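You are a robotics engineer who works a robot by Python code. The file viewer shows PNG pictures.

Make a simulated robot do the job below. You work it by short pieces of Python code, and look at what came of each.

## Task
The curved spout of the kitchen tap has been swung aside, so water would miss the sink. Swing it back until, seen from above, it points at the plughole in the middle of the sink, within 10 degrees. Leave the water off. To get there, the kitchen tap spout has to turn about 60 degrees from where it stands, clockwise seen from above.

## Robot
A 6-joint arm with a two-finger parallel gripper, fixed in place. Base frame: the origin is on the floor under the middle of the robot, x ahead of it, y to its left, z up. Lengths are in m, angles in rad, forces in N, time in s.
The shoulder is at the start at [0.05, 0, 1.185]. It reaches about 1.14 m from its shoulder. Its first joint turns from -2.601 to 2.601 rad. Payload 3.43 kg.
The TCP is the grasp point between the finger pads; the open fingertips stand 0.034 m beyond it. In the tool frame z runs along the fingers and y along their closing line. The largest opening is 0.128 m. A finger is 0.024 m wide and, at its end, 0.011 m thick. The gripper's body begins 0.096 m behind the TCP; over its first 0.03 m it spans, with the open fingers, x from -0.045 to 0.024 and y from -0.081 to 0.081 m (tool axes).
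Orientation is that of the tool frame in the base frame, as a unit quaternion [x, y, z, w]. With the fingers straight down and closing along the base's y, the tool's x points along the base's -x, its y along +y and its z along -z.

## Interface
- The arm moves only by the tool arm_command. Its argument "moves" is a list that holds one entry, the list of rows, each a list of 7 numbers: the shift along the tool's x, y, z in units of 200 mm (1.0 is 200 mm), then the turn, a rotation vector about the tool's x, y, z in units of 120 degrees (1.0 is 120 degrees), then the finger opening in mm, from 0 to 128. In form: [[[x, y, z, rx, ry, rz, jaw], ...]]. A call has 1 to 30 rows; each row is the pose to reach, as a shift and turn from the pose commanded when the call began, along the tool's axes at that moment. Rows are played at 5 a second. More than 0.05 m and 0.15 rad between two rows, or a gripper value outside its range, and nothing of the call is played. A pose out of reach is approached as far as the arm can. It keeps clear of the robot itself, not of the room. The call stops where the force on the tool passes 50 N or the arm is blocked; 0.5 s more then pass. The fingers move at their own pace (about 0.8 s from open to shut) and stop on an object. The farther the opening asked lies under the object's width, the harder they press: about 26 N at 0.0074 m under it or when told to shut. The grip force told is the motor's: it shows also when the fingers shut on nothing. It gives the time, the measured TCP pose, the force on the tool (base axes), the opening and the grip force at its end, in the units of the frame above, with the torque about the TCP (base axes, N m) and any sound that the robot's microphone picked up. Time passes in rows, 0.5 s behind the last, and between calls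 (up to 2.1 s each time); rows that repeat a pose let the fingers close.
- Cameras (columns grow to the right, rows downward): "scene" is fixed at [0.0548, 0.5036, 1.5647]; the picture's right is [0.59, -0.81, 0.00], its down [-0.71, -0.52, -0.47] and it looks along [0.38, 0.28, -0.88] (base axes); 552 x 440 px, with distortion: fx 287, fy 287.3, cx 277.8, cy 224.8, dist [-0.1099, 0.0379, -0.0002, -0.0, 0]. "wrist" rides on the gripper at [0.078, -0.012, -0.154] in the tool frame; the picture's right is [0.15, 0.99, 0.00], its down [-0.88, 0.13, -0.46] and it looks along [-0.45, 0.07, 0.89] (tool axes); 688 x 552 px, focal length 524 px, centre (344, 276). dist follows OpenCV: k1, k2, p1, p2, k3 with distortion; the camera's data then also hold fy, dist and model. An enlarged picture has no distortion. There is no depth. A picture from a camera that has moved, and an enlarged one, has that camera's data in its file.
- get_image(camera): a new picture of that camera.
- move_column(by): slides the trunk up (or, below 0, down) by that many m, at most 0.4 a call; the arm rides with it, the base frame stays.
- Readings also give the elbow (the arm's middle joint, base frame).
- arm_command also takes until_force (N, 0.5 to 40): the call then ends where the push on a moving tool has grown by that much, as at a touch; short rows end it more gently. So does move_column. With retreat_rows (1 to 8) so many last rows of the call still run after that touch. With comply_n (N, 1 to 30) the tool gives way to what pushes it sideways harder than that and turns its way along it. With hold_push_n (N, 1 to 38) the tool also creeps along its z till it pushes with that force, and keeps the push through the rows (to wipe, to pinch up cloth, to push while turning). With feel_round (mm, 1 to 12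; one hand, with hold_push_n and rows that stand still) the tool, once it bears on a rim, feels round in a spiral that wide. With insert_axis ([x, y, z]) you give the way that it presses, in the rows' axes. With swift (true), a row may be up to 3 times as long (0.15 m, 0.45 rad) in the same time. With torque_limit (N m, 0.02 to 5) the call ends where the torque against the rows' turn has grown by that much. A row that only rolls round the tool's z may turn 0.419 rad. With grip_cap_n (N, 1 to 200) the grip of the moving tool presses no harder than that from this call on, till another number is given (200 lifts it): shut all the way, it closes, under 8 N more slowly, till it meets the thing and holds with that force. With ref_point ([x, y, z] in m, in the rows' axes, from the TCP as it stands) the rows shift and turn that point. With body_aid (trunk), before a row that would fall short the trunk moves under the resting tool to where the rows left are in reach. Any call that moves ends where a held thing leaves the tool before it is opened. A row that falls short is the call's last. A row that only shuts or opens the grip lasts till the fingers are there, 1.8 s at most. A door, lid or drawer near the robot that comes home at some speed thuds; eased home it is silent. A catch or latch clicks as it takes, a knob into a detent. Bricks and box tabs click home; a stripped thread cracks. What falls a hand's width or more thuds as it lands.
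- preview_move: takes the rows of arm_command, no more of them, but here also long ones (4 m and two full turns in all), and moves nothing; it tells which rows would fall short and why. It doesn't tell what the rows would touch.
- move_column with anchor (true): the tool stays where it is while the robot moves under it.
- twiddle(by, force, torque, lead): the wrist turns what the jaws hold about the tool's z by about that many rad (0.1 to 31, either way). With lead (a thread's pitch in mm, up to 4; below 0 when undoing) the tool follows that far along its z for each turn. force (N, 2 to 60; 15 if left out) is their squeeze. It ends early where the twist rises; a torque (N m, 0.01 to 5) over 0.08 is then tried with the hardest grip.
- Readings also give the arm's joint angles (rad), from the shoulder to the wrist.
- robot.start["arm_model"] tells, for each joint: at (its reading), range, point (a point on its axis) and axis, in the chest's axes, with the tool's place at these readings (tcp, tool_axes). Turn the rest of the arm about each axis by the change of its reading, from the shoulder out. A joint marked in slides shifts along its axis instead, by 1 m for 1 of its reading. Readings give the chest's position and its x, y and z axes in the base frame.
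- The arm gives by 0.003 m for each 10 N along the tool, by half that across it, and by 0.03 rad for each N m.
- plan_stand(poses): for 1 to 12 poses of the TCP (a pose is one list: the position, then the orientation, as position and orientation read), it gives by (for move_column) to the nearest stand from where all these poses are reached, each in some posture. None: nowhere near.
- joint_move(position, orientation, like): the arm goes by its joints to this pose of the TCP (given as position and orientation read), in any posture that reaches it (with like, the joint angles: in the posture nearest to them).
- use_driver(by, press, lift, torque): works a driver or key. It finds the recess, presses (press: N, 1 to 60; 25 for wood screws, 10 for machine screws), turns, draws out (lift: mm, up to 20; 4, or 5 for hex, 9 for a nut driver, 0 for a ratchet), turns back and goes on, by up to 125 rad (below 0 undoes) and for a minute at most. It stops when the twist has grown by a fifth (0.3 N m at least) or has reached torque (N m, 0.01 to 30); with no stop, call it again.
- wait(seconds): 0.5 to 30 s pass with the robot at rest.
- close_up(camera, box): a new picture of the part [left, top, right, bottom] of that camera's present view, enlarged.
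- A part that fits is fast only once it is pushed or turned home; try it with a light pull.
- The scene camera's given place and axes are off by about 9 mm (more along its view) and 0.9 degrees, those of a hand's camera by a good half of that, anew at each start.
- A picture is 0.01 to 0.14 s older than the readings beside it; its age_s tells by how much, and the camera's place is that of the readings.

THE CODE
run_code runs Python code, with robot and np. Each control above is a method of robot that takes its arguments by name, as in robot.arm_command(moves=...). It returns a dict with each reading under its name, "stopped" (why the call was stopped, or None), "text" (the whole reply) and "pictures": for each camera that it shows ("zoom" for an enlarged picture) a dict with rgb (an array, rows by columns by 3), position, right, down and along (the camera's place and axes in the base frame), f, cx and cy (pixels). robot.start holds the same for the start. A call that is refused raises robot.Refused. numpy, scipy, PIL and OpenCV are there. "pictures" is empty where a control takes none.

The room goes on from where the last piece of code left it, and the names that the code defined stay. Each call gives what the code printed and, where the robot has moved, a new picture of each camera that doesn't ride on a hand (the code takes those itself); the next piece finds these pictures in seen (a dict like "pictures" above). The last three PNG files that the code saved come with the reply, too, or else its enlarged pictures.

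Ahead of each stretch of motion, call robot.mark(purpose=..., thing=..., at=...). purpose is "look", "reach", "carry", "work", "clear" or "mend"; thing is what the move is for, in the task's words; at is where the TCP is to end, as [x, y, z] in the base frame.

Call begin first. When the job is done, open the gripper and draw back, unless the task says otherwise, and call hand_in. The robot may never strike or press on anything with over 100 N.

Request:
begin()

```text
The code runs in /workdir/runs/start0.
time: 0.0
position: [0.4242, 0.5041, 1.1143]
orientation: [0.001, 1.0, 0.0, 0.0]
ft_force: [0.5, -0.2, 0.0]
torque: [0.01, -0.01, -0.04]
grip_width: 0.1281
finger_force: 0.1
joint angles: [-0.93, 1.843, 0.0, 0.133, 0.0, -1.841, 0.93]
elbow: [0.3664, 0.4274, 1.3358]
trunk travel left (down, up): [-0.66, 0.05]
chest position: [-0.0008, 0.0005, 1.186]
chest axes: [[1.0, 0.0, 0.0001], [0.0, 1.0, -0.0001], [-0.0001, 0.0001, 1.0]]
at 0 s; pictures: scene
```

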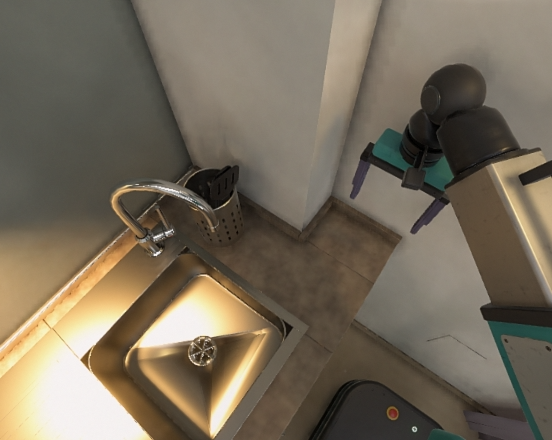

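```python
from PIL import Image
print(robot.start.keys())
print(robot.start['arm_model'])
s=robot.start['pictures']['scene']
print({k:v for k,v in s.items() if k!='rgb'})
w=robot.get_image(camera='wrist')
print(w['text'])
p=w['pictures']['wrist']
print({k:v for k,v in p.items() if k!='rgb'})
Image.fromarray(p['rgb']).save('w0.png')
z=robot.close_up(camera='scene',box=[90,150,270,294])
zz=z['pictures']['zoom'];print({k:v for k,v in zz.items() if k!='rgb'}, zz['rgb'].shape)
Image.fromarray(zz['rgb']).save('z0.png')
z1=robot.close_up(camera='scene',box=[50,190,340,440])
Image.fromarray(z1['pictures']['zoom']['rgb']).save('z1.png')
```

```text
dict_keys(['stopped', 'text', 'time', 'position', 'orientation', 'ft_force', 'torque', 'grip_width', 'finger_force', 'joint angles', 'elbow', 'trunk travel left (down, up)', 'chest position', 'chest axes', 'pictures', 'arm_model'])
{'at': [-0.93113, 1.8422, 0.0, 0.13195, 0.0, -1.8422, 0.93096], 'range': [[-2.56563, 2.56563], [0.66323, 2.40855], [0.0, 0.0], [0.0, 0.38397], [-2.86234, 2.86234], [-2.00713, 2.00713], [-3.00197, 3.00197]], 'point': [[0.0501, -0.0001, -0.1299], [0.0502, -0.0001, 0.0001], [0.2802, 0.3091, 0.1074], [0.3676, 0.4265, 0.1481], [0.3676, 0.4265, 0.1481], [0.4251, 0.5038, 0.1749], [0.4251, 0.5038, 0.1099]], 'axis': [[-0.0001, 0.0001, -1.0], [0.8023, -0.597, -0.0001], [0.0, 0.0, 0.0], [0.5751, 0.7729, 0.2681], [0.5751, 0.7729, 0.2681], [0.8023, -0.597, -0.0001], [-0.0001, 0.0001, -1.0]], 'slides': [False, False, False, True, False, False, False], 'tcp': [0.4251, 0.5038, -0.0711], 'tool_axes': [[-1.0, -0.0001, 0.0001], [-0.0001, 1.0, 0.0001], [-0.0001, 0.0001, -1.0]]}
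{'position': array([0.0548, 0.5036, 1.5647]), 'right': array([ 0.5925, -0.8055,  0.    ]), 'down': array([-0.7109, -0.5229, -0.4704]), 'along': array([ 0.3789,  0.2787, -0.8825]), 'f': 287.0, 'cx': 277.8, 'cy': 224.8, 'fy': 287.3, 'dist': array([-0.1099,  0.0379, -0.0002, -0.    ,  0.    ]), 'model': 'radial', 'age_s': 0.095}
taken
{'position': array([0.3475, 0.4925, 1.266 ]), 'right': array([-1.452e-01,  9.894e-01, -8.000e-04]), 'down': array([0.8801, 0.1296, 0.4568]), 'along': array([ 0.452 ,  0.0656, -0.8896]), 'f': 523.6, 'cx': 344.0, 'cy': 276.0, 'age_s': 0.123}
{'position': array([0.0548, 0.5036, 1.5647]), 'right': array([ 0.5925, -0.8055,  0.    ]), 'down': array([-0.7109, -0.5229, -0.4704]), 'along': array([ 0.3789,  0.2787, -0.8825]), 'f': 835.6, 'cx': 574.6, 'cy': 229.8, 'age_s': 0.095} (443, 552, 3)
at 0 s; pictures: w0.png, z0.png, z1.png
```

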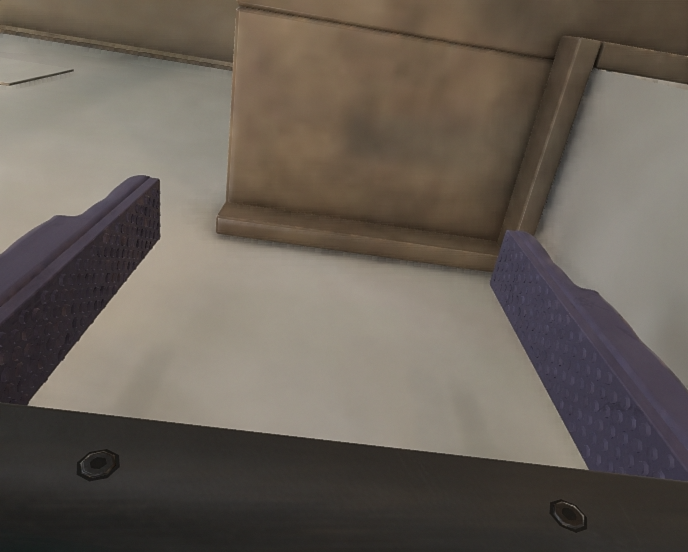

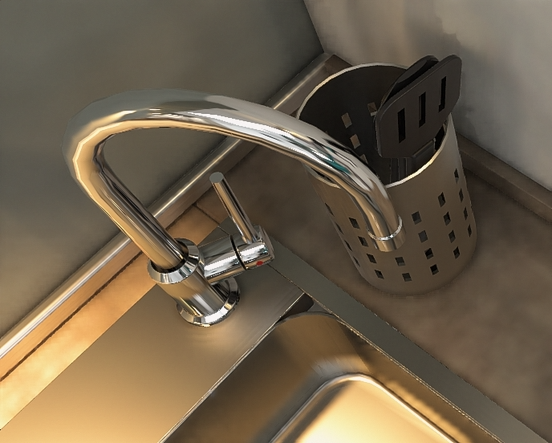

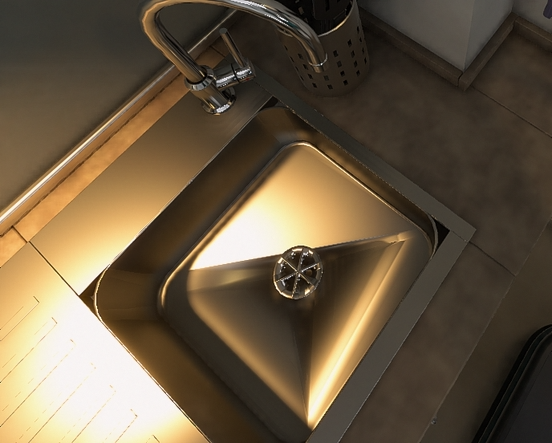

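```python
import cv2
def ray(p,u,v):
    if 'dist' in p:
        K=np.array([[p['f'],0,p['cx']],[0,p.get('fy',p['f']),p['cy']],[0,0,1]])
        x,y=cv2.undistortPoints(np.array([[[u,v]]],float),K,np.array(p['dist']))[0,0]
    else:
        x=(u-p['cx'])/p['f'];y=(v-p['cy'])/p['f']
    d=np.array(p['along'])+x*np.array(p['right'])+y*np.array(p['down'])
    return np.array(p['position']),d/np.linalg.norm(d)
def onz(p,u,v,z):
    o,d=ray(p,u,v);return o+d*(z-o[2])/d[2]
def tri(*rs):
    A=np.zeros((3,3));b=np.zeros(3)
    for o,d in rs:
        M=np.eye(3)-np.outer(d,d);A+=M;b+=M@o
    x=np.linalg.solve(A,b)
    return x,[np.linalg.norm(np.cross(x-o,d)) for o,d in rs]
def proj(p,X):
    X=np.atleast_2d(X)-np.array(p['position'])
    c=np.stack([X@p['right'],X@p['down'],X@p['along']],1)
    if 'dist' in p:
        K=np.array([[p['f'],0,p['cx']],[0,p.get('fy',p['f']),p['cy']],[0,0,1]])
        return cv2.projectPoints(c,np.zeros(3),np.zeros(3),K,np.array(p['dist']))[0][:,0]
    return c[:,:2]/c[:,2:]*p['f']+[p['cx'],p['cy']]
np.set_printoptions(precision=4,suppress=True)
S0=s;W0=p;Z0=zz;Z1=z1['pictures']['zoom']
Z2=robot.close_up(camera='scene',box=[280,170,420,282])['pictures']['zoom']
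Image.fromarray(Z2['rgb']).resize((1104,886),Image.LANCZOS).save('z2.png')
Z3=robot.close_up(camera='scene',box=[100,165,230,269])['pictures']['zoom']
Image.fromarray(Z3['rgb']).resize((Z3['rgb'].shape[1]*2,Z3['rgb'].shape[0]*2),Image.LANCZOS).save('z3.png')
print(Z2['rgb'].shape,Z3['rgb'].shape)
print(tri(ray(S0,402,238),ray(W0,217,231)))
print(tri(ray(S0,332,197),ray(W0,520,271)))
```

```text
(443, 552, 3) (443, 552, 3)
(array([0.5124, 0.4223, 0.8878]), [np.float64(0.005684071490208195), np.float64(0.005684071490208194)])
(array([0.5006, 0.6466, 0.9077]), [np.float64(0.006012889957388599), np.float64(0.006012889957388646)])
at 0 s; pictures: z2.png, z3.png
```

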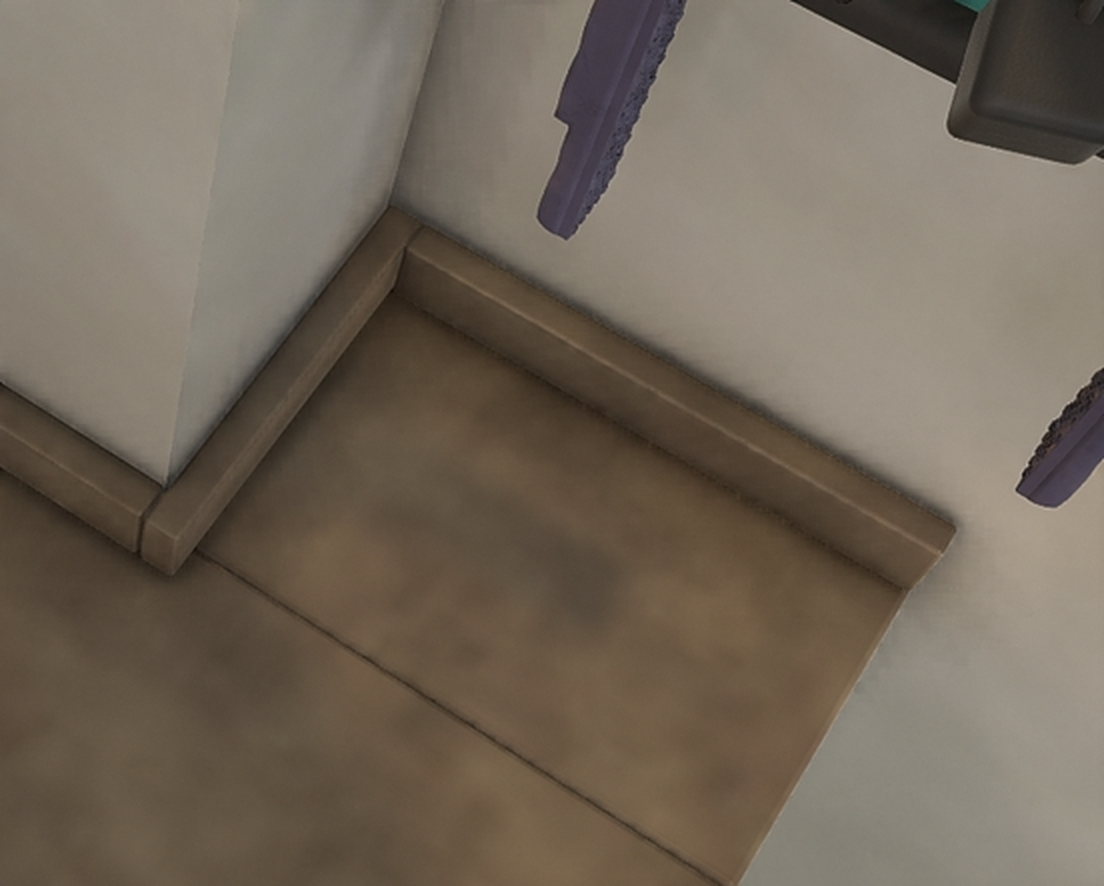

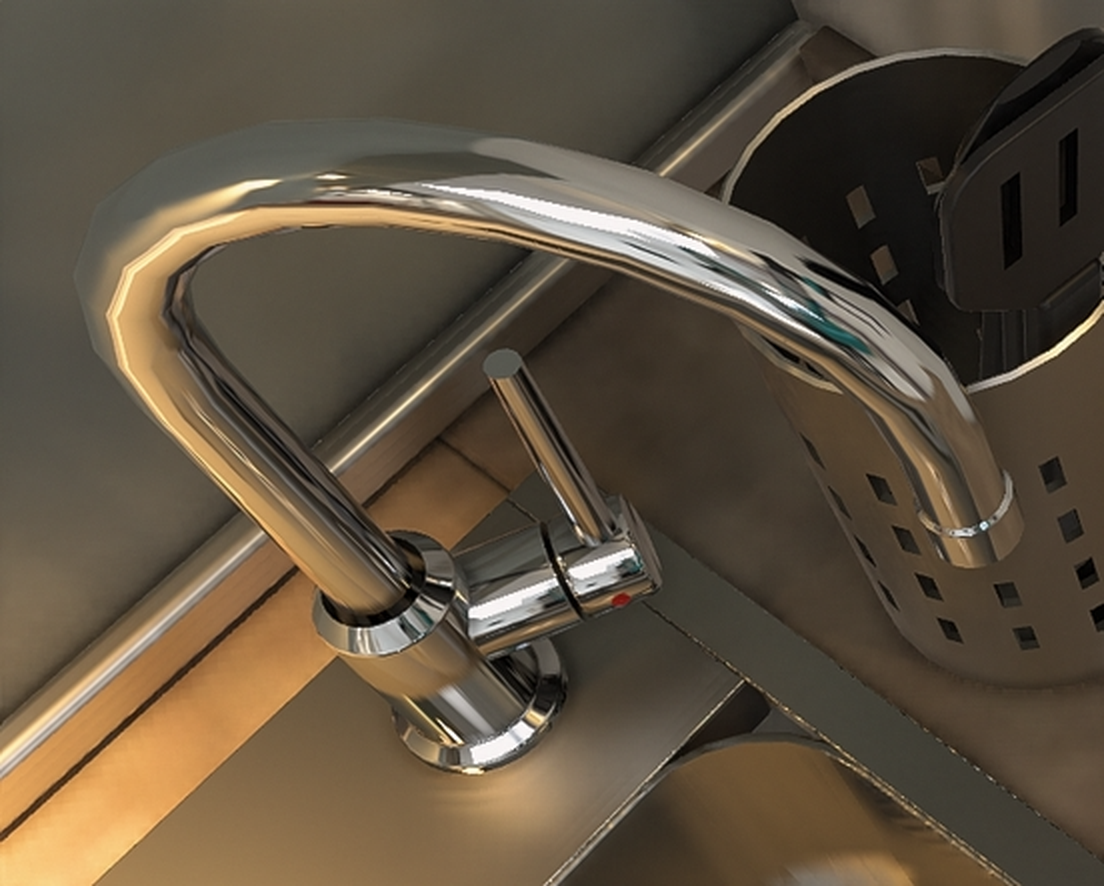

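```python
for a,b in [((957,528),(217,232)),((905,590),(227,201)),((733,883),(238,7)),((178,537),(581,38)),((173,575),(562,36)),((195,548),(553,59)),((163,487),(602,42))]:
    print(tri(ray(Z2,a[0]/2,a[1]/2),ray(W0,*b)))
for zc in (0.85,0.87,0.89):
    print(zc)
    print('base',onz(Z3,480/2,697/2,zc))
    print('sink corners',[onz(Z1,*q,zc) for q in [(275,97),(450,230),(80,296)]])
    print('wall corner',onz(S0,193,165,zc+.03),'pillar',onz(S0,302,232,zc+.03), 'backwall', onz(S0,0,347,zc+.03))
    for d in (0.13,0.16,0.19): print('plug',onz(Z1,297,272,zc-d))
    print('holder',onz(Z0,415,240,zc))
```

```text
(array([0.5091, 0.4239, 0.8977]), [np.float64(0.00520356173710479), np.float64(0.0052035617371047884)])
(array([0.4939, 0.4253, 0.8709]), [np.float64(0.004989824862960175), np.float64(0.0049898248629601785)])
(array([0.3567, 0.4284, 0.8881]), [np.float64(0.003537071937983215), np.float64(0.003537071937983128)])
(array([0.3423, 0.6366, 0.9133]), [np.float64(0.0019610327085643735), np.float64(0.00196103270856439)])
(array([0.3426, 0.6361, 0.8832]), [np.float64(0.001999821472341953), np.float64(0.001999821472341899)])
(array([0.3572, 0.6364, 0.8792]), [np.float64(0.0019269964815561856), np.float64(0.0019269964815560702)])
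(array([0.3439, 0.6439, 0.9332]), [np.float64(0.0007858263614036497), np.float64(0.0007858263614035218)])
0.85
base [0.102  0.9605 0.85  ]
sink corners [array([0.1597, 0.8877, 0.85  ]), array([0.1596, 0.5348, 0.85  ]), array([-0.2086,  0.8914,  0.85  ])]
wall corner [0.362  1.0548 0.88  ] pillar [0.3695 0.6549 0.88  ] backwall [-0.3016  1.0537  0.88  ]
plug [-0.0241  0.7054  0.72  ]
plug [-0.0269  0.7126  0.69  ]
plug [-0.0297  0.7198  0.66  ]
holder [0.2616 0.8465 0.85  ]
0.87
base [0.1006 0.9477 0.87  ]
sink corners [array([0.1567, 0.877 , 0.87  ]), array([0.1567, 0.5339, 0.87  ]), array([-0.2013,  0.8805,  0.87  ])]
wall corner [0.353  1.0387 0.9   ] pillar [0.3603 0.6505 0.9   ] backwall [-0.2912  1.0377  0.9   ]
plug [-0.0222  0.7006  0.74  ]
plug [-0.025   0.7078  0.71  ]
plug [-0.0278  0.715   0.68  ]
holder [0.2558 0.8369 0.87  ]
0.89
base [0.0993 0.9349 0.89  ]
sink corners [array([0.1538, 0.8662, 0.89  ]), array([0.1537, 0.533 , 0.89  ]), array([-0.1939,  0.8697,  0.89  ])]
wall corner [0.3441 1.0226 0.92  ] pillar [0.3511 0.6461 0.92  ] backwall [-0.2808  1.0216  0.92  ]
plug [-0.0204  0.6959  0.76  ]
plug [-0.0232  0.703   0.73  ]
plug [-0.026   0.7102  0.7   ]
holder [0.2501 0.8273 0.89  ]
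at 0 s; pictures: none, as the robot has not moved
```

```python
zc=0.88
B=onz(Z3,480/2,697/2,zc)
def onplane(p,u,v,B,ang):
    o,d=ray(p,u,v);n=np.array([-np.sin(ang),np.cos(ang),0])
    X=o+d*((B-o)@n)/(d@n);return X,(X-B)@np.array([np.cos(ang),np.sin(ang),0])
pts=[(372,580),(280,475),(190,375),(135,290),(165,220),(250,185),(350,172),(500,188),(650,230),(780,290),(880,365),(940,440),(968,500),(980,535)]
for a in (-50,-57,-64):
    print(a)
    for q in pts:
        X,r=onplane(Z3,q[0]/2,q[1]/2,B,np.radians(a));print('  ',q,X,round(r,4))
print(proj(Z3,[B+[0,0,h] for h in (0,.1,.2,.3)])*2)
```

```text
-50
   (372, 580) [0.101  0.9401 0.9652] 0.0016
   (280, 475) [0.1025 0.9383 1.0282] 0.004
   (190, 375) [0.1034 0.9372 1.0791] 0.0053
   (135, 290) [0.1071 0.9328 1.1165] 0.011
   (165, 220) [0.1199 0.9175 1.1427] 0.031
   (250, 185) [0.1353 0.8992 1.1537] 0.0549
   (350, 172) [0.1499 0.8818 1.1565] 0.0777
   (500, 188) [0.1687 0.8594 1.148 ] 0.1069
   (650, 230) [0.1861 0.8387 1.1294] 0.134
   (780, 290) [0.2005 0.8216 1.1024] 0.1563
   (880, 365) [0.2104 0.8097 1.0665] 0.1718
   (940, 440) [0.2149 0.8043 1.0274] 0.1788
   (968, 500) [0.2154 0.8038 0.9932] 0.1795
   (980, 535) [0.2149 0.8044 0.9718] 0.1788
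-57
   (372, 580) [0.101  0.9398 0.9657] 0.0018
   (280, 475) [0.1024 0.9375 1.0291] 0.0045
   (190, 375) [0.1033 0.9362 1.0803] 0.0061
   (135, 290) [0.1068 0.9308 1.1186] 0.0126
   (165, 220) [0.1191 0.9119 1.1484] 0.035
   (250, 185) [0.1334 0.8899 1.1634] 0.0613
   (350, 172) [0.1468 0.8692 1.17  ] 0.0859
   (500, 188) [0.1636 0.8434 1.1668] 0.1168
   (650, 230) [0.1788 0.82   1.1537] 0.1447
   (780, 290) [0.1911 0.8011 1.1322] 0.1672
   (880, 365) [0.1995 0.7881 1.1016] 0.1827
   (940, 440) [0.2032 0.7823 1.0667] 0.1895
   (968, 500) [0.2036 0.7817 1.0351] 0.1902
   (980, 535) [0.2032 0.7824 1.0152] 0.1895
-64
   (372, 580) [0.1009 0.9394 0.9662] 0.0021
   (280, 475) [0.1023 0.9365 1.0304] 0.0054
   (190, 375) [0.1031 0.9348 1.0818] 0.0072
   (135, 290) [0.1065 0.928  1.1216] 0.0148
   (165, 220) [0.1179 0.9046 1.1559] 0.0409
   (250, 185) [0.1309 0.8779 1.1759] 0.0706
   (350, 172) [0.1428 0.8535 1.187 ] 0.0977
   (500, 188) [0.1573 0.8238 1.1898] 0.1308
   (650, 230) [0.17   0.7977 1.1827] 0.1598
   (780, 290) [0.1801 0.7771 1.1671] 0.1827
   (880, 365) [0.1868 0.7632 1.1421] 0.1981
   (940, 440) [0.1898 0.7571 1.1117] 0.2049
   (968, 500) [0.1901 0.7565 1.0832] 0.2056
   (980, 535) [0.1898 0.7572 1.0648] 0.2048
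[[480.1705 697.1009]
 [344.4583 557.4962]
 [166.4897 374.4232]
 [-77.1102 123.8363]]
at 0 s; pictures: none, as the robot has not moved
```

```python
from scipy.spatial.transform import Rotation as Rot, Slerp
def er(a): return np.array([np.cos(a),np.sin(a),0.])
ez=np.array([0,0,1.])
def toolR(a,t):
    z=-np.sin(t)*er(a)-np.cos(t)*ez; x=np.cos(t)*er(a)-np.sin(t)*ez
    return Rot.from_matrix(np.stack([x,np.cross(z,x),z],1))
def rows_from(P0,R0,poses):
    return [[*map(float,R0.inv().apply(P-P0)/0.2),*map(float,(R0.inv()*R).as_rotvec()/np.radians(120)),float(j)] for P,R,j in poses]
def steps(P0,R0,poses):
    L=[(P0,R0,0)]+poses
    return max(np.linalg.norm(b[0]-a[0]) for a,b in zip(L,L[1:])),max((a[1].inv()*b[1]).magnitude() for a,b in zip(L,L[1:]))
import itertools
def box(x,y,z): return np.array(list(itertools.product(np.linspace(*x,4),np.linspace(*y,6),np.linspace(*z,3))))
sph=np.random.default_rng(0).normal(size=(200,3));sph=sph/np.linalg.norm(sph,axis=1,keepdims=True)*0.055+[0,0,-.246]
HM=np.vstack([box((-.045,.03),(-.085,.085),(-.16,-.096)),box((.05,.1),(-.04,.015),(-.19,-.135)),box((-.012,.012),(-.08,.08),(-.09,.034)),sph])
def clear(P,R):
    X=R.apply(HM)+P
    dp=np.hypot(np.maximum(0.343-X[:,0],0),np.maximum(0.643-X[:,1],0)).min()
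    return round(dp,3),round(0.507-X[:,0].max(),3),round(X[:,2].max(),3),round(X[:,2].min(),3)
Pc=np.array(robot.start['position']);Rc=Rot.from_quat(robot.start['orientation'])
a0=np.radians(-57);tilt=np.radians(18)
Ppre=B+0.175*er(a0);Ppre[2]=1.195
C=[Pc,np.array([0.20,0.47,1.17]),np.array([0.175,0.60,1.20]),Ppre]
N=20;poses=[]
def ease(u,k=0.2):
    v=1/(1-k)
    return v*u*u/(2*k) if u<k else (1-v*(1-u)**2/(2*k) if u>1-k else v*(u-k/2))
for i in range(1,N+1):
    u=ease(i/N)
    P=(1-u)**3*C[0]+3*u*(1-u)**2*C[1]+3*u*u*(1-u)*C[2]+u**3*C[3]
    R=toolR(np.pi+u*(a0+np.pi),tilt*u)
    poses.append((P,R,128-48*u));print(P,clear(P,R))
print(steps(Pc,Rc,poses))
rows=rows_from(Pc,Rc,poses)
print(robot.preview_move(moves=[rows])['text'])
for h in (1.0,1.05,1.1,1.15):print('spatula top',onz(Z0,450,57,h))
print('holder rim',[onz(Z0,372,125,h) for h in (1.0,1.02,1.04)])
```

```text
[0.419  0.5033 1.1156] (np.float64(0.054), np.float64(0.034), np.float64(1.416), np.float64(1.082))
[0.4038 0.5014 1.1194] (np.float64(0.054), np.float64(0.051), np.float64(1.42), np.float64(1.085))
[0.3798 0.4993 1.1257] (np.float64(0.053), np.float64(0.072), np.float64(1.427), np.float64(1.091))
[0.3492 0.4988 1.134 ] (np.float64(0.051), np.float64(0.096), np.float64(1.435), np.float64(1.1))
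[0.3181 0.5016 1.1429] (np.float64(0.053), np.float64(0.119), np.float64(1.443), np.float64(1.108))
[0.291  0.5077 1.1511] (np.float64(0.077), np.float64(0.14), np.float64(1.451), np.float64(1.116))
[0.2677 0.5172 1.1587] (np.float64(0.102), np.float64(0.159), np.float64(1.458), np.float64(1.124))
[0.2479 0.5297 1.1656] (np.float64(0.114), np.float64(0.175), np.float64(1.465), np.float64(1.13))
[0.2314 0.5452 1.1719] (np.float64(0.114), np.float64(0.188), np.float64(1.47), np.float64(1.137))
[0.2181 0.5636 1.1774] (np.float64(0.101), np.float64(0.2), np.float64(1.475), np.float64(1.142))
[0.2076 0.5846 1.1822] (np.float64(0.078), np.float64(0.21), np.float64(1.479), np.float64(1.147))
[0.1997 0.6082 1.1863] (np.float64(0.062), np.float64(0.219), np.float64(1.482), np.float64(1.151))
[0.1942 0.6341 1.1897] (np.float64(0.062), np.float64(0.226), np.float64(1.485), np.float64(1.154))
[0.191  0.6623 1.1923] (np.float64(0.066), np.float64(0.228), np.float64(1.486), np.float64(1.156))
[0.1897 0.6926 1.1942] (np.float64(0.058), np.float64(0.222), np.float64(1.487), np.float64(1.158))
[0.1901 0.7248 1.1953] (np.float64(0.05), np.float64(0.214), np.float64(1.487), np.float64(1.159))
[0.1917 0.7545 1.1955] (np.float64(0.043), np.float64(0.207), np.float64(1.486), np.float64(1.16))
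[0.1935 0.7765 1.1954] (np.float64(0.038), np.float64(0.202), np.float64(1.485), np.float64(1.159))
[0.1948 0.79   1.1951] (np.float64(0.033), np.float64(0.197), np.float64(1.484), np.float64(1.159))
[0.1953 0.7945 1.195 ] (np.float64(0.03), np.float64(0.194), np.float64(1.484), np.float64(1.159))
(np.float64(0.0324448795827103), 0.13559914616208818)
would fall short: row 5, 6, 7, 8, 9, 10, 11, 12, 13, 14, 15, 16, 17, 18, 19, 20 (row 5: the arm would meet the robot's body; short by 0.033 m and 0.14 rad; another posture of the arm reaches the last pose; with body_aid the robot looks for a place from which the rows are in reach)
spatula top [0.3695 0.8682 1.    ]
spatula top [0.3416 0.8359 1.05  ]
spatula top [0.3138 0.8036 1.1   ]
spatula top [0.2859 0.7713 1.15  ]
holder rim [array([0.2773, 0.8736, 1.    ]), array([0.2694, 0.8605, 1.02  ]), array([0.2615, 0.8474, 1.04  ])]
at 0 s; pictures: scene
```

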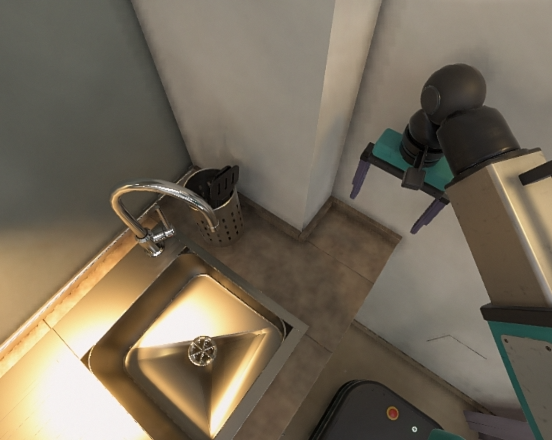

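```python
def mk(C,N=20,yp=1.,tp=1.,tilt=tilt):
    poses=[]
    for i in range(1,N+1):
        u=ease(i/N)
        P=(1-u)**3*C[0]+3*u*(1-u)**2*C[1]+3*u*u*(1-u)*C[2]+u**3*C[3]
        poses.append((P,toolR(np.pi+u**yp*(a0+np.pi),tilt*u**tp),128-48*u))
    return poses
for c1,c2,yp in [([.28,.52,1.12],[.17,.58,1.17],1),([.28,.52,1.12],[.17,.58,1.17],1.6),([.26,.52,1.11],[.18,.62,1.18],1.6),([.24,.52,1.11],[.18,.64,1.19],2),([.24,.54,1.11],[.18,.64,1.19],1.3)]:
    ps=mk([Pc,np.array(c1),np.array(c2),Ppre],N=28,yp=yp)
    cl=np.array([clear(P,R) for P,R,_ in ps])
    print(c1,c2,yp,cl[:18,0].min(),cl[:,0].min(),steps(Pc,Rc,ps))
    print('   ',robot.preview_move(moves=[rows_from(Pc,Rc,ps)])['text'])
```

```text
[0.28, 0.52, 1.12] [0.17, 0.58, 1.17] 1 0.031 0.03 (np.float64(0.02350134177252316), 0.09685727942696752)
    every row is in reach
[0.28, 0.52, 1.12] [0.17, 0.58, 1.17] 1.6 0.027 0.027 (np.float64(0.02350134177252316), 0.13830539736597275)
    every row is in reach
[0.26, 0.52, 1.11] [0.18, 0.62, 1.18] 1.6 0.023 0.023 (np.float64(0.020573473764406252), 0.13830539736597275)
    every row is in reach
[0.24, 0.52, 1.11] [0.18, 0.64, 1.19] 2 0.023 0.023 (np.float64(0.020806130414556902), 0.1635823873177953)
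    every row is in reach
[0.24, 0.54, 1.11] [0.18, 0.64, 1.19] 1.3 0.02 0.02 (np.float64(0.0212151917763772), 0.11884659227076448)
    every row is in reach
at 0 s; pictures: scene
```

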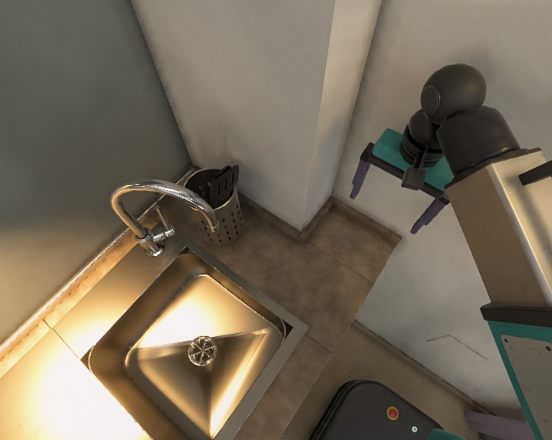

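```python
ok=None
for c1,c2 in [([.27,.505,1.115],[.16,.58,1.17]),([.275,.512,1.115],[.165,.58,1.17]),([.28,.52,1.12],[.17,.58,1.17])]:
    ps=mk([Pc,np.array(c1),np.array(c2),Ppre],N=20)
    t=robot.preview_move(moves=[rows_from(Pc,Rc,ps)])['text']
    cl=np.array([clear(P,R) for P,R,_ in ps]);print(c1,c2,cl[:,0],t)
    if t.startswith('every row'): ok=ps;break
if ok:
    robot.mark(purpose='reach',thing='kitchen tap spout',at=[float(v) for v in Ppre])
    r=robot.arm_command(moves=[rows_from(Pc,Rc,ok)]);print(r['text'])
    Pc,Rc=ok[-1][:2]
    W1=robot.get_image(camera='wrist')['pictures']['wrist']
    Image.fromarray(W1['rgb']).resize((1376,1104),Image.LANCZOS).save('w1.png')
```

```text
[0.27, 0.505, 1.115] [0.16, 0.58, 1.17] [0.053 0.051 0.047 0.042 0.037 0.048 0.073 0.088 0.093 0.085 0.067 0.052
 0.054 0.063 0.058 0.051 0.045 0.039 0.033 0.03 ] every row is in reach
time: 4.4
position: [0.1955, 0.7955, 1.1935]
orientation: [0.869, -0.47, -0.138, -0.073]
ft_force: [0.1, 0.6, 0.1]
torque: [0.02, -0.01, 0.02]
grip_width: 0.08
finger_force: 0.1
joint angles: [-1.319, 1.881, 0.0, 0.274, 0.232, -1.667, -0.782]
elbow: [0.2136, 0.64, 1.3967]
joints allow a turn about the tool's z of: [3.665, -2.094]
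trunk travel left (down, up): [-0.66, 0.05]
chest position: [-0.0007, 0.0005, 1.186]
chest axes: [[1.0, 0.0, 0.0001], [0.0, 1.0, -0.0001], [-0.0001, 0.0001, 1.0]]
at 4 s; pictures: scene, w1.png
```

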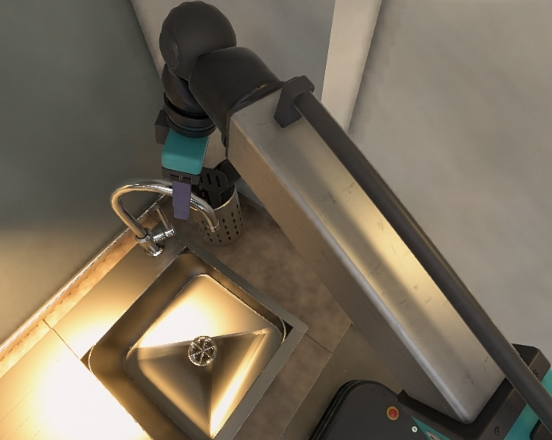

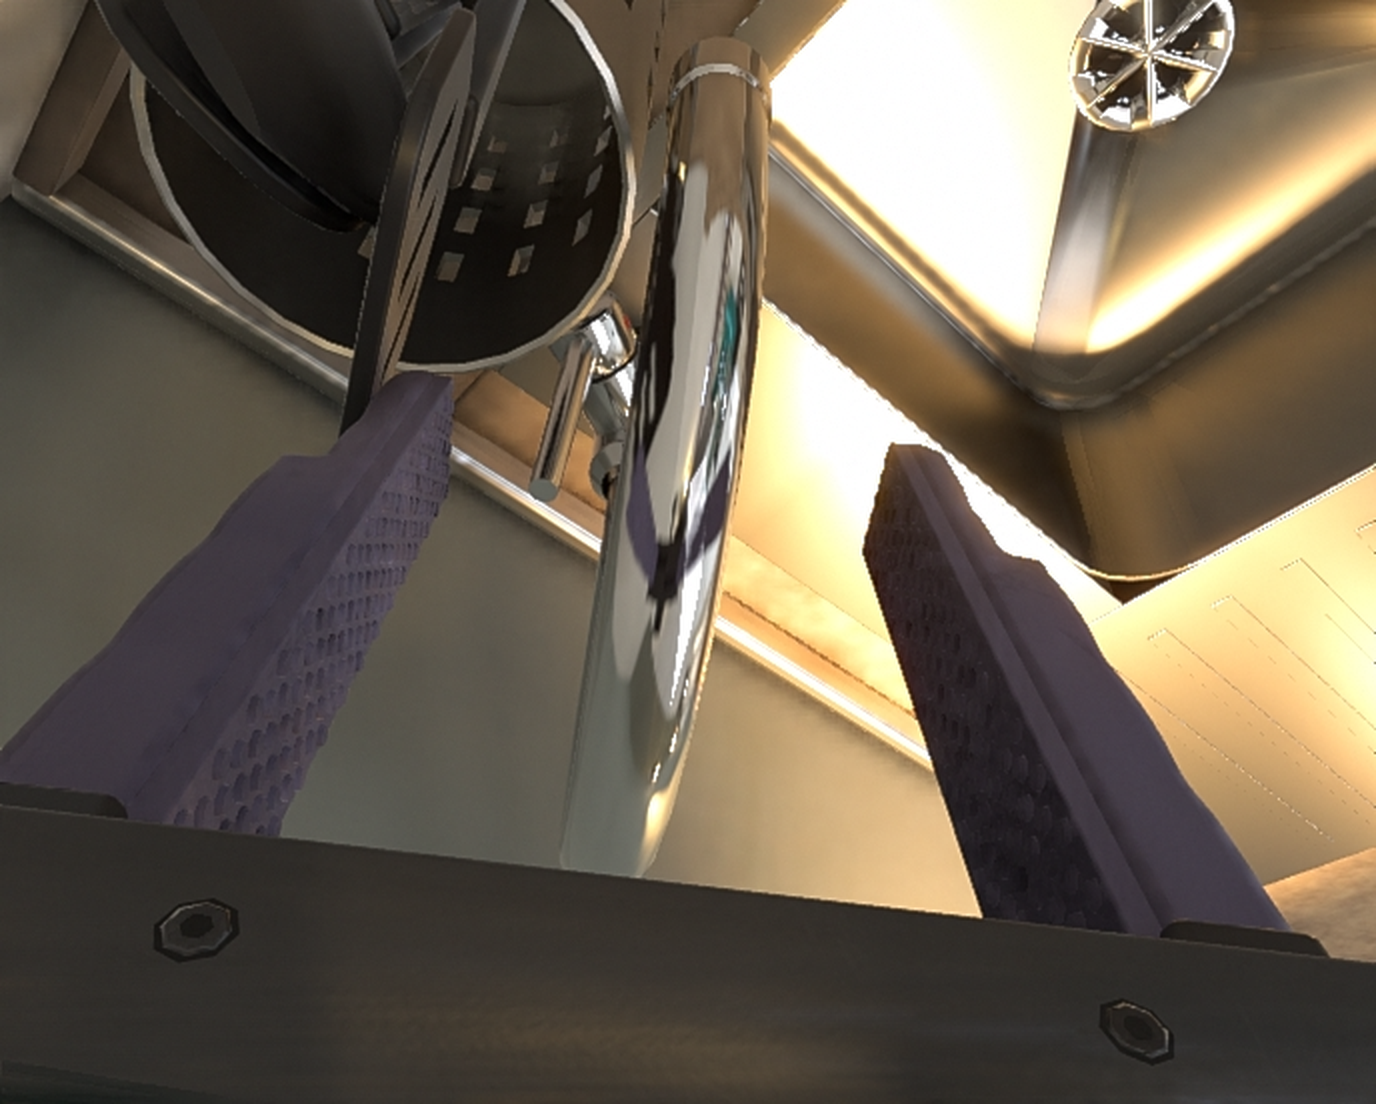

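```python
print({k:v for k,v in W1.items() if k!='rgb'}); print(r['orientation'],Rc.as_quat())
print('plug',tri(ray(W1,1149/2,55/2),ray(Z1,297,272)))
print('lever',tri(ray(W1,544/2,489/2),ray(Z3,503/2,363/2)))
print('corner',tri(ray(W1,1122/2,604/2),ray(Z1,80,296)))
print('ring',tri(ray(W1,719/2,103/2),ray(Z3,966/2,495/2)))
print('wall',tri(ray(W1,10/2,195/2),ray(Z3,797/2,18/2)))
print(proj(W1,[B+[0,0,h] for h in (0,.08,.1,.2)])*2)
arc=[onplane(Z3,q[0]/2,q[1]/2,B,a0)[0] for q in pts]
print(proj(W1,arc)*2)
Z4=robot.close_up(camera='scene',box=[100,150,240,262])['pictures']['zoom']
im=cv2.resize(Z4['rgb'],None,fx=2,fy=2,interpolation=cv2.INTER_CUBIC)
Pm=np.array(r['position']);Rm=Rot.from_quat(r['orientation'])
ft=Rm.apply([[x,y,.034] for x in(-.012,.012) for y in (.04,.051,-.04,-.051)])+Pm
for q in proj(Z4,ft)*2: cv2.circle(im,tuple(int(v) for v in q),3,(255,0,0),-1)
Image.fromarray(im).save('z4.png')
im=cv2.resize(W1['rgb'],None,fx=2,fy=2,interpolation=cv2.INTER_CUBIC)
for q in proj(W1,ft)*2: cv2.circle(im,tuple(int(v) for v in q),3,(255,0,0),-1)
for q in proj(W1,arc)*2: cv2.circle(im,tuple(int(v) for v in q),4,(0,255,0),-1)
Image.fromarray(im).save('w1o.png')
W1z=robot.close_up(camera='wrist',box=[240,130,400,258])['pictures']['zoom']
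Image.fromarray(W1z['rgb']).save('w1z.png')
```

```text
{'position': array([0.2713, 0.701 , 1.3148]), 'right': array([-0.7522, -0.6576, -0.0421]), 'down': array([-0.4885,  0.5135,  0.7055]), 'along': array([-0.4422,  0.5513, -0.7074]), 'f': 523.6, 'cx': 344.0, 'cy': 276.0, 'age_s': 0.094}
[0.869, -0.47, -0.138, -0.073] [ 0.868  -0.4713 -0.1375 -0.0746]
plug (array([-0.0253,  0.7073,  0.7288]), [np.float64(0.004328202244368038), np.float64(0.004328202244368131)])
lever (array([0.16  , 0.914 , 1.0438]), [np.float64(0.007337224303625882), np.float64(0.007337224303625982)])
corner (array([-0.1939,  0.8758,  0.8971]), [np.float64(0.008787448760341801), np.float64(0.00878744876034166)])
ring (array([0.2028, 0.7838, 1.0388]), [np.float64(0.00238131949962407), np.float64(0.002381319499624108)])
wall (array([0.368 , 1.0685, 0.8797]), [np.float64(0.008911438478614047), np.float64(0.00891143847861413)])
[[665.9703 349.6532]
 [655.5752 453.4221]
 [652.5633 483.4876]
 [634.0891 667.9053]]
[[655.2348 458.6188]
 [645.5966 558.0888]
 [635.8507 657.8262]
 [628.8076 737.5879]
 [628.2826 778.8853]
 [633.7927 773.5823]
 [642.4929 740.6606]
 [659.1292 648.7224]
 [679.1863 517.0548]
 [698.7049 369.9274]
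 [714.0113 231.4839]
 [722.1743 133.7948]
 [724.9239  79.8608]
 [725.7121  54.4861]]
at 4 s; pictures: z4.png, w1o.png, w1z.png
```

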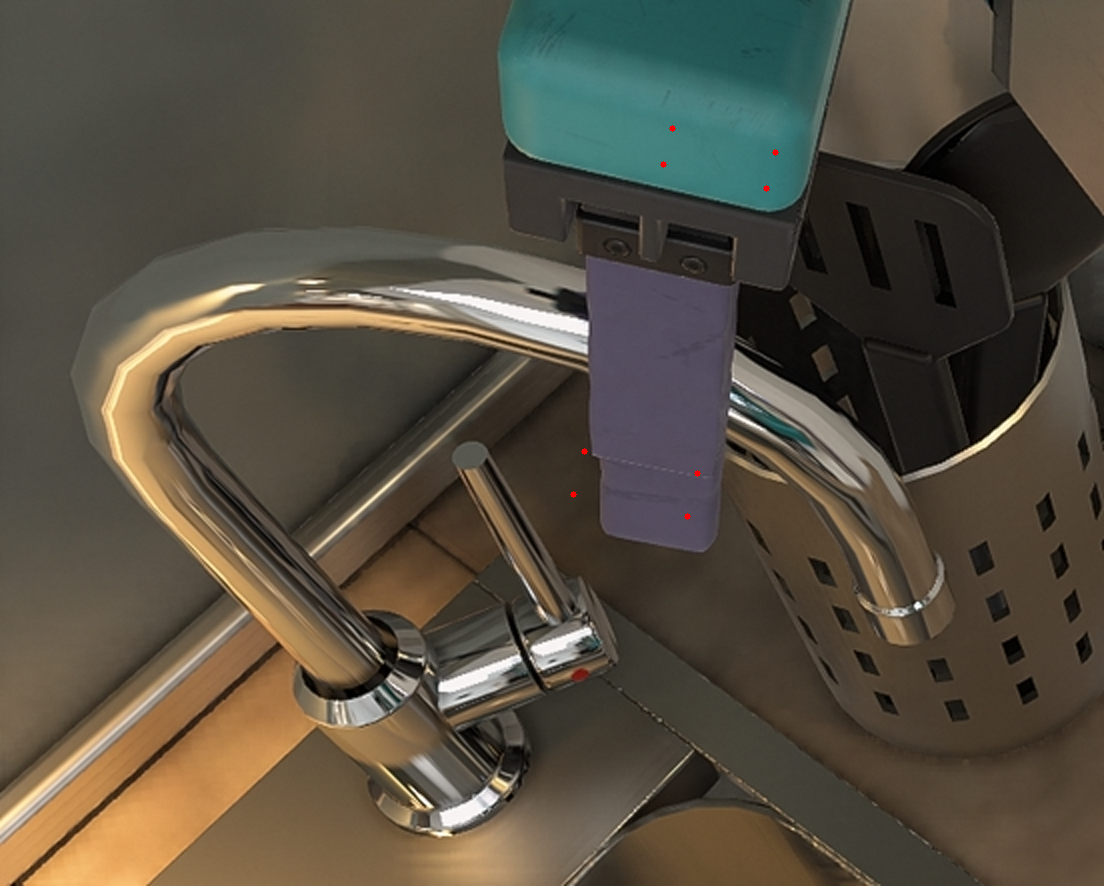

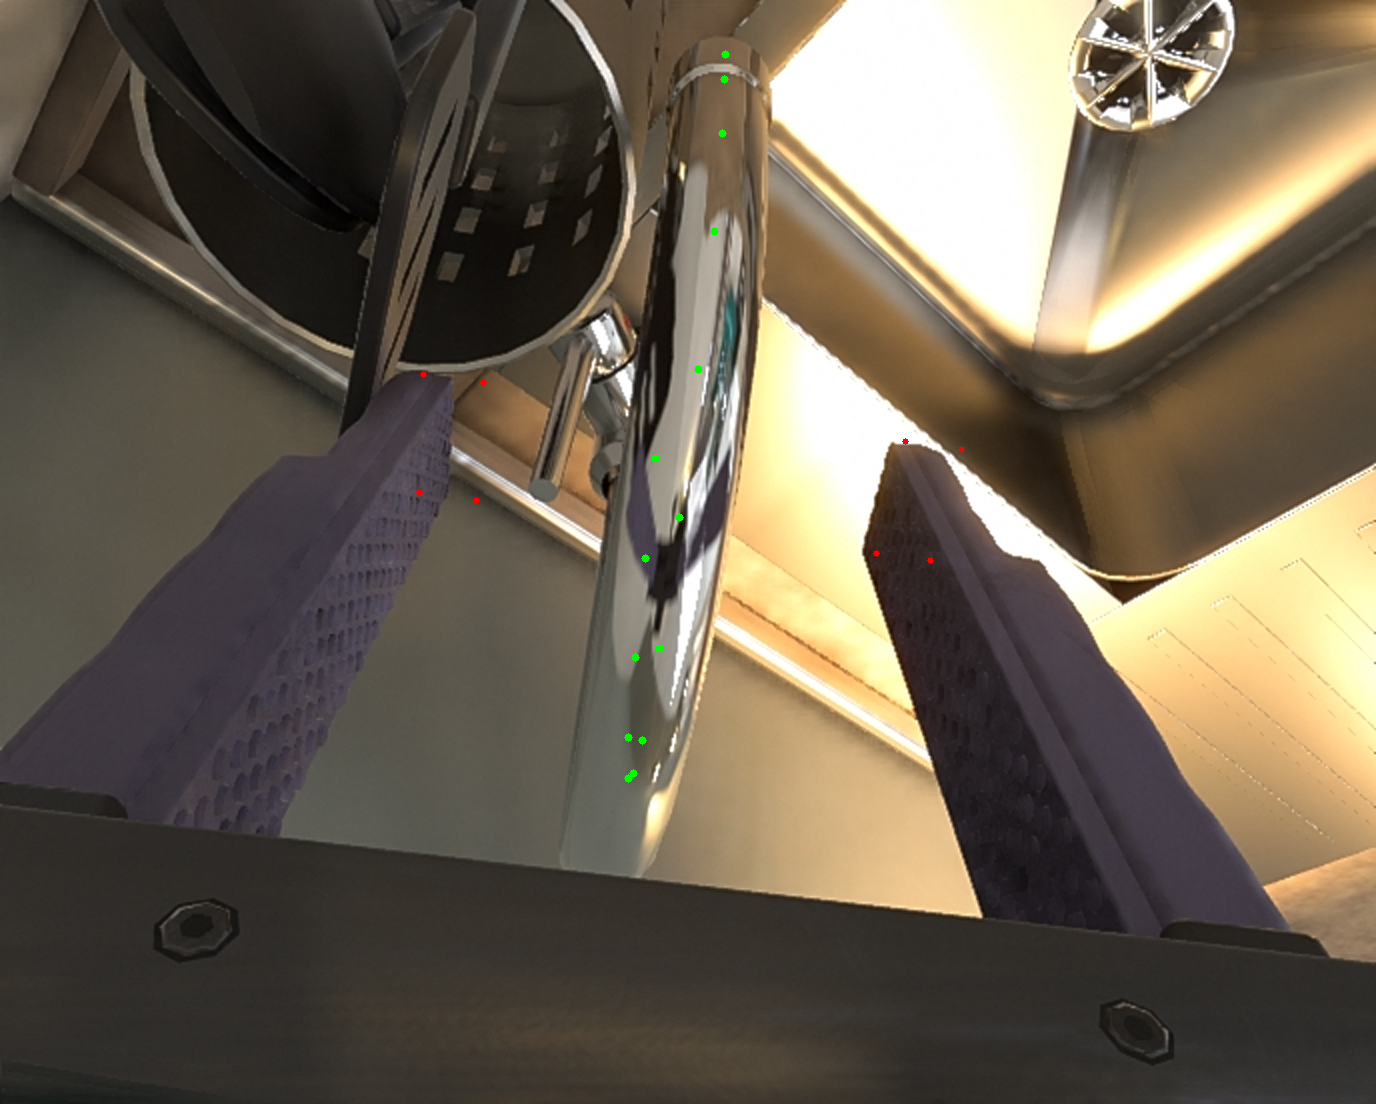

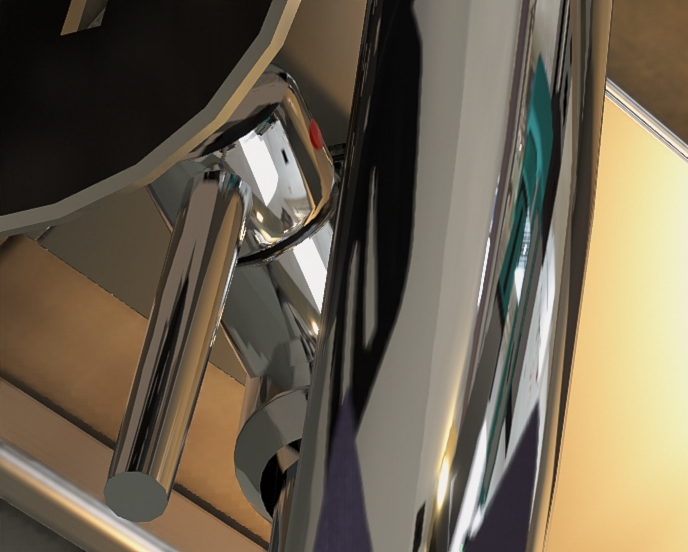

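```python
from scipy.optimize import least_squares
def adj(p,d):
    M=np.stack([p['right'],p['down'],p['along']],1)
    M2=M@Rot.from_rotvec(d[3:]).as_matrix()
    q=dict(p);q['position']=np.array(p['position'])+M@d[:3];q['right'],q['down'],q['along']=M2.T
    return q
P0=np.array(robot.start['position']);R0=Rot.from_quat(robot.start['orientation'])
h=lambda a:np.array(a)/2
pairs=[(Z2,h((957,528)),W0,(217,232),'s'),(Z2,h((905,590)),W0,(227,201),'c'),(Z2,h((733,883)),W0,(238,7),'c'),(Z2,h((178,537)),W0,(581,38),'s'),(Z2,h((173,575)),W0,(562,36),'c'),(Z2,h((195,548)),W0,(553,59),'c'),
(Z1,(297,272),W1,h((1149,55)),''),(Z3,h((503,363)),W1z,(136,496),''),(Z1,(80,296),W1,h((1122,604)),'c'),(Z3,h((966,495)),W1,h((719,105)),''),(Z3,h((621,599)),W1z,(315,133),''),(Z3,h((797,18)),W1,h((10,195)),'s')]
X0=np.array([tri(ray(a,*b),ray(c,*d))[0] for a,b,c,d,_ in pairs])
wpts=[(719,105),(713,200),(703,300),(691,400),(673,500),(657,600),(638,700),(618,800),(608,850)]
def model(t):
    bx,by,a,Rr,z0,zc=t
    th=np.linspace(0,np.pi,200)
    rr=np.r_[np.zeros(100),Rr*(1-np.cos(th)),np.full(50,2*Rr)]
    z=np.r_[np.linspace(zc,z0-1e-4,100),z0+Rr*np.sin(th),np.linspace(z0-1e-4,z0-.08,50)]
    return np.array([bx,by,0])+rr[:,None]*er(a)+z[:,None]*ez
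def dcurve(c,q):
    i=min(np.argmin(np.linalg.norm(c-q,axis=1)),len(c)-2);t=c[i+1]-c[i];t/=np.linalg.norm(t);e=q-c[i]
    return t[0]*e[1]-t[1]*e[0]
def res(x):
    ds,dw,t=x[:6],x[6:12],x[12:18];zs=x[18];X=x[19:].reshape(-1,3)
    o=[ds[:3]/[.005,.005,.009],ds[3:]/.01,dw[:3]/[.003,.003,.005],dw[3:]/.006]
    e=lambda p,d,X,q,sg:(proj(adj(p,d),X)[0]-q)/p['f']/sg
    for (a,b,c,d,k),Xi in zip(pairs,X):
        o+=[e(a,ds,Xi,b,.002),e(c,dw,Xi,d,.003)]
        if k=='c':o.append([(Xi[2]-t[5])/.002])
        if k=='s':o.append([(Xi[2]-zs)/.004])
    o+=[e(Z4,ds,Pm+Rm.apply([-.012,.051,.034]),h((601,540)),.004),e(Z4,ds,Pm+Rm.apply([.012,.051,.034]),h((715,556)),.004)]
    o+=[e(Z2,ds,P0+R0.apply([.012,.0657,.034]),h((568,240)),.004),e(Z2,ds,P0+R0.apply([.012,-.0657,.034]),h((1017,490)),.006)]
    o+=[e(W1,dw,Pm+Rm.apply([.012,-.0417,.034]),h((452,378)),.005),e(W1,dw,Pm+Rm.apply([.012,.0417,.034]),h((892,444)),.005),e(W1,dw,Pm+Rm.apply([-.012,.0417,.034]),h((863,550)),.005)]
    o+=[e(W0,dw,P0+R0.apply([.012,-.0657,.034]),(160,179),.005),e(W0,dw,P0+R0.apply([.012,.0657,.034]),(506,231),.005)]
    o.append(e(Z3,ds,np.array([t[0],t[1],t[5]+.003]),h((480,697)),.003))
    m=model(t);c=proj(adj(Z3,ds),m)
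    o.append([dcurve(c,h(q))/Z3['f']/.004 for q in pts])
    c=proj(adj(W1,dw),m[160:])
    o.append([dcurve(c,h(q))/W1['f']/.004 for q in wpts[:7]])
    o.append((X[9][:2]-m[-1][:2])/.002)
    return np.concatenate(o)
x0=np.r_[np.zeros(12),B[0],B[1],a0,.095,1.075,.88,.91,X0.ravel()]
sol=least_squares(res,x0,x_scale=.01,loss='soft_l1')
x=sol.x;ds,dw,T=x[:6],x[6:12],x[12:18];X=x[19:].reshape(-1,3)
print(sol.cost,ds,dw);print(T,np.degrees(T[2]),x[18]);print(X)
print(np.round(res(x),1))
print('sd',np.sqrt(np.diag(np.linalg.inv(sol.jac.T@sol.jac)))[12:18])
plug=X[6];print('target',np.degrees(np.arctan2(plug[1]-T[1],plug[0]-T[0])))
im=cv2.resize(W1['rgb'],None,fx=2,fy=2,interpolation=cv2.INTER_CUBIC)
for q in proj(adj(W1,dw),model(T)[::8])*2: cv2.circle(im,tuple(int(v) for v in q),3,(0,255,0),-1)
Image.fromarray(im).save('w1o.png')
im=cv2.resize(Z3['rgb'],None,fx=2,fy=2,interpolation=cv2.INTER_CUBIC)
for q in proj(adj(Z3,ds),model(T)[::8])*2: cv2.circle(im,tuple(int(v) for v in q),3,(0,255,0),-1)
Image.fromarray(im).save('z3o.png')
```

```text
8.22733688754396 [ 0.0002 -0.0034 -0.0158  0.0093  0.0007  0.0064] [ 0.0038  0.0006  0.0005  0.0019  0.0033 -0.0041]
[ 0.1042  0.9402 -1.025   0.0947  1.0948  0.9028] -58.72831767314686 0.9298907740035784
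[[ 0.4971  0.43    0.9293]
 [ 0.4834  0.4312  0.9027]
 [ 0.3568  0.4319  0.903 ]
 [ 0.3423  0.6352  0.9312]
 [ 0.3424  0.6347  0.9029]
 [ 0.356   0.6339  0.9024]
 [-0.0202  0.7066  0.748 ]
 [ 0.1614  0.9076  1.06  ]
 [-0.1925  0.8757  0.9034]
 [ 0.2036  0.7774  1.0617]
 [ 0.1464  0.8968  0.9555]
 [ 0.3551  1.0348  0.9292]]
[ 0.  -0.7 -1.8  0.9  0.1  0.6  1.3  0.2  0.1  0.3  0.5 -0.7 -0.2 -0.3
 -0.2 -0.1 -0.1  0.1 -0.2  0.  -0.1 -0.1  0.1  0.2  0.1  0.1  0.1 -0.2
  0.2 -0.   0.1  0.3 -0.1  0.  -0.1  0.   0.   0.4 -0.1  0.2 -0.1 -0.2
  0.   0.  -0.   0.  -0.  -0.   0.  -0.  -0.3 -0.  -0.1 -1.1  0.3  1.2
  0.7 -0.3  0.9 -0.1 -0.1  0.  -0.1  0.3 -0.2  0.1  0.2 -0.2 -0.5 -0.3
 -0.9  0.2 -0.8 -0.2 -0.1  0.1 -0.3  0.1 -0.1 -0.3  0.   0.7 -0.2 -0.3
  1.2 -0.6  0.1 -0.7 -0.2  0.4  0.7 -0.2 -0.2  0.1 -0.1  0.   0.1  0.3
  0.6  0.1 -0.2  0.1 -0.1 -0.2 -0.   0.4 -0.2 -0.  -0.   0.5 -0.4]
sd [0.002  0.0032 0.0104 0.0015 0.003  0.0041]
target -118.03974758593652
at 4 s; pictures: w1o.png, z3o.png
```

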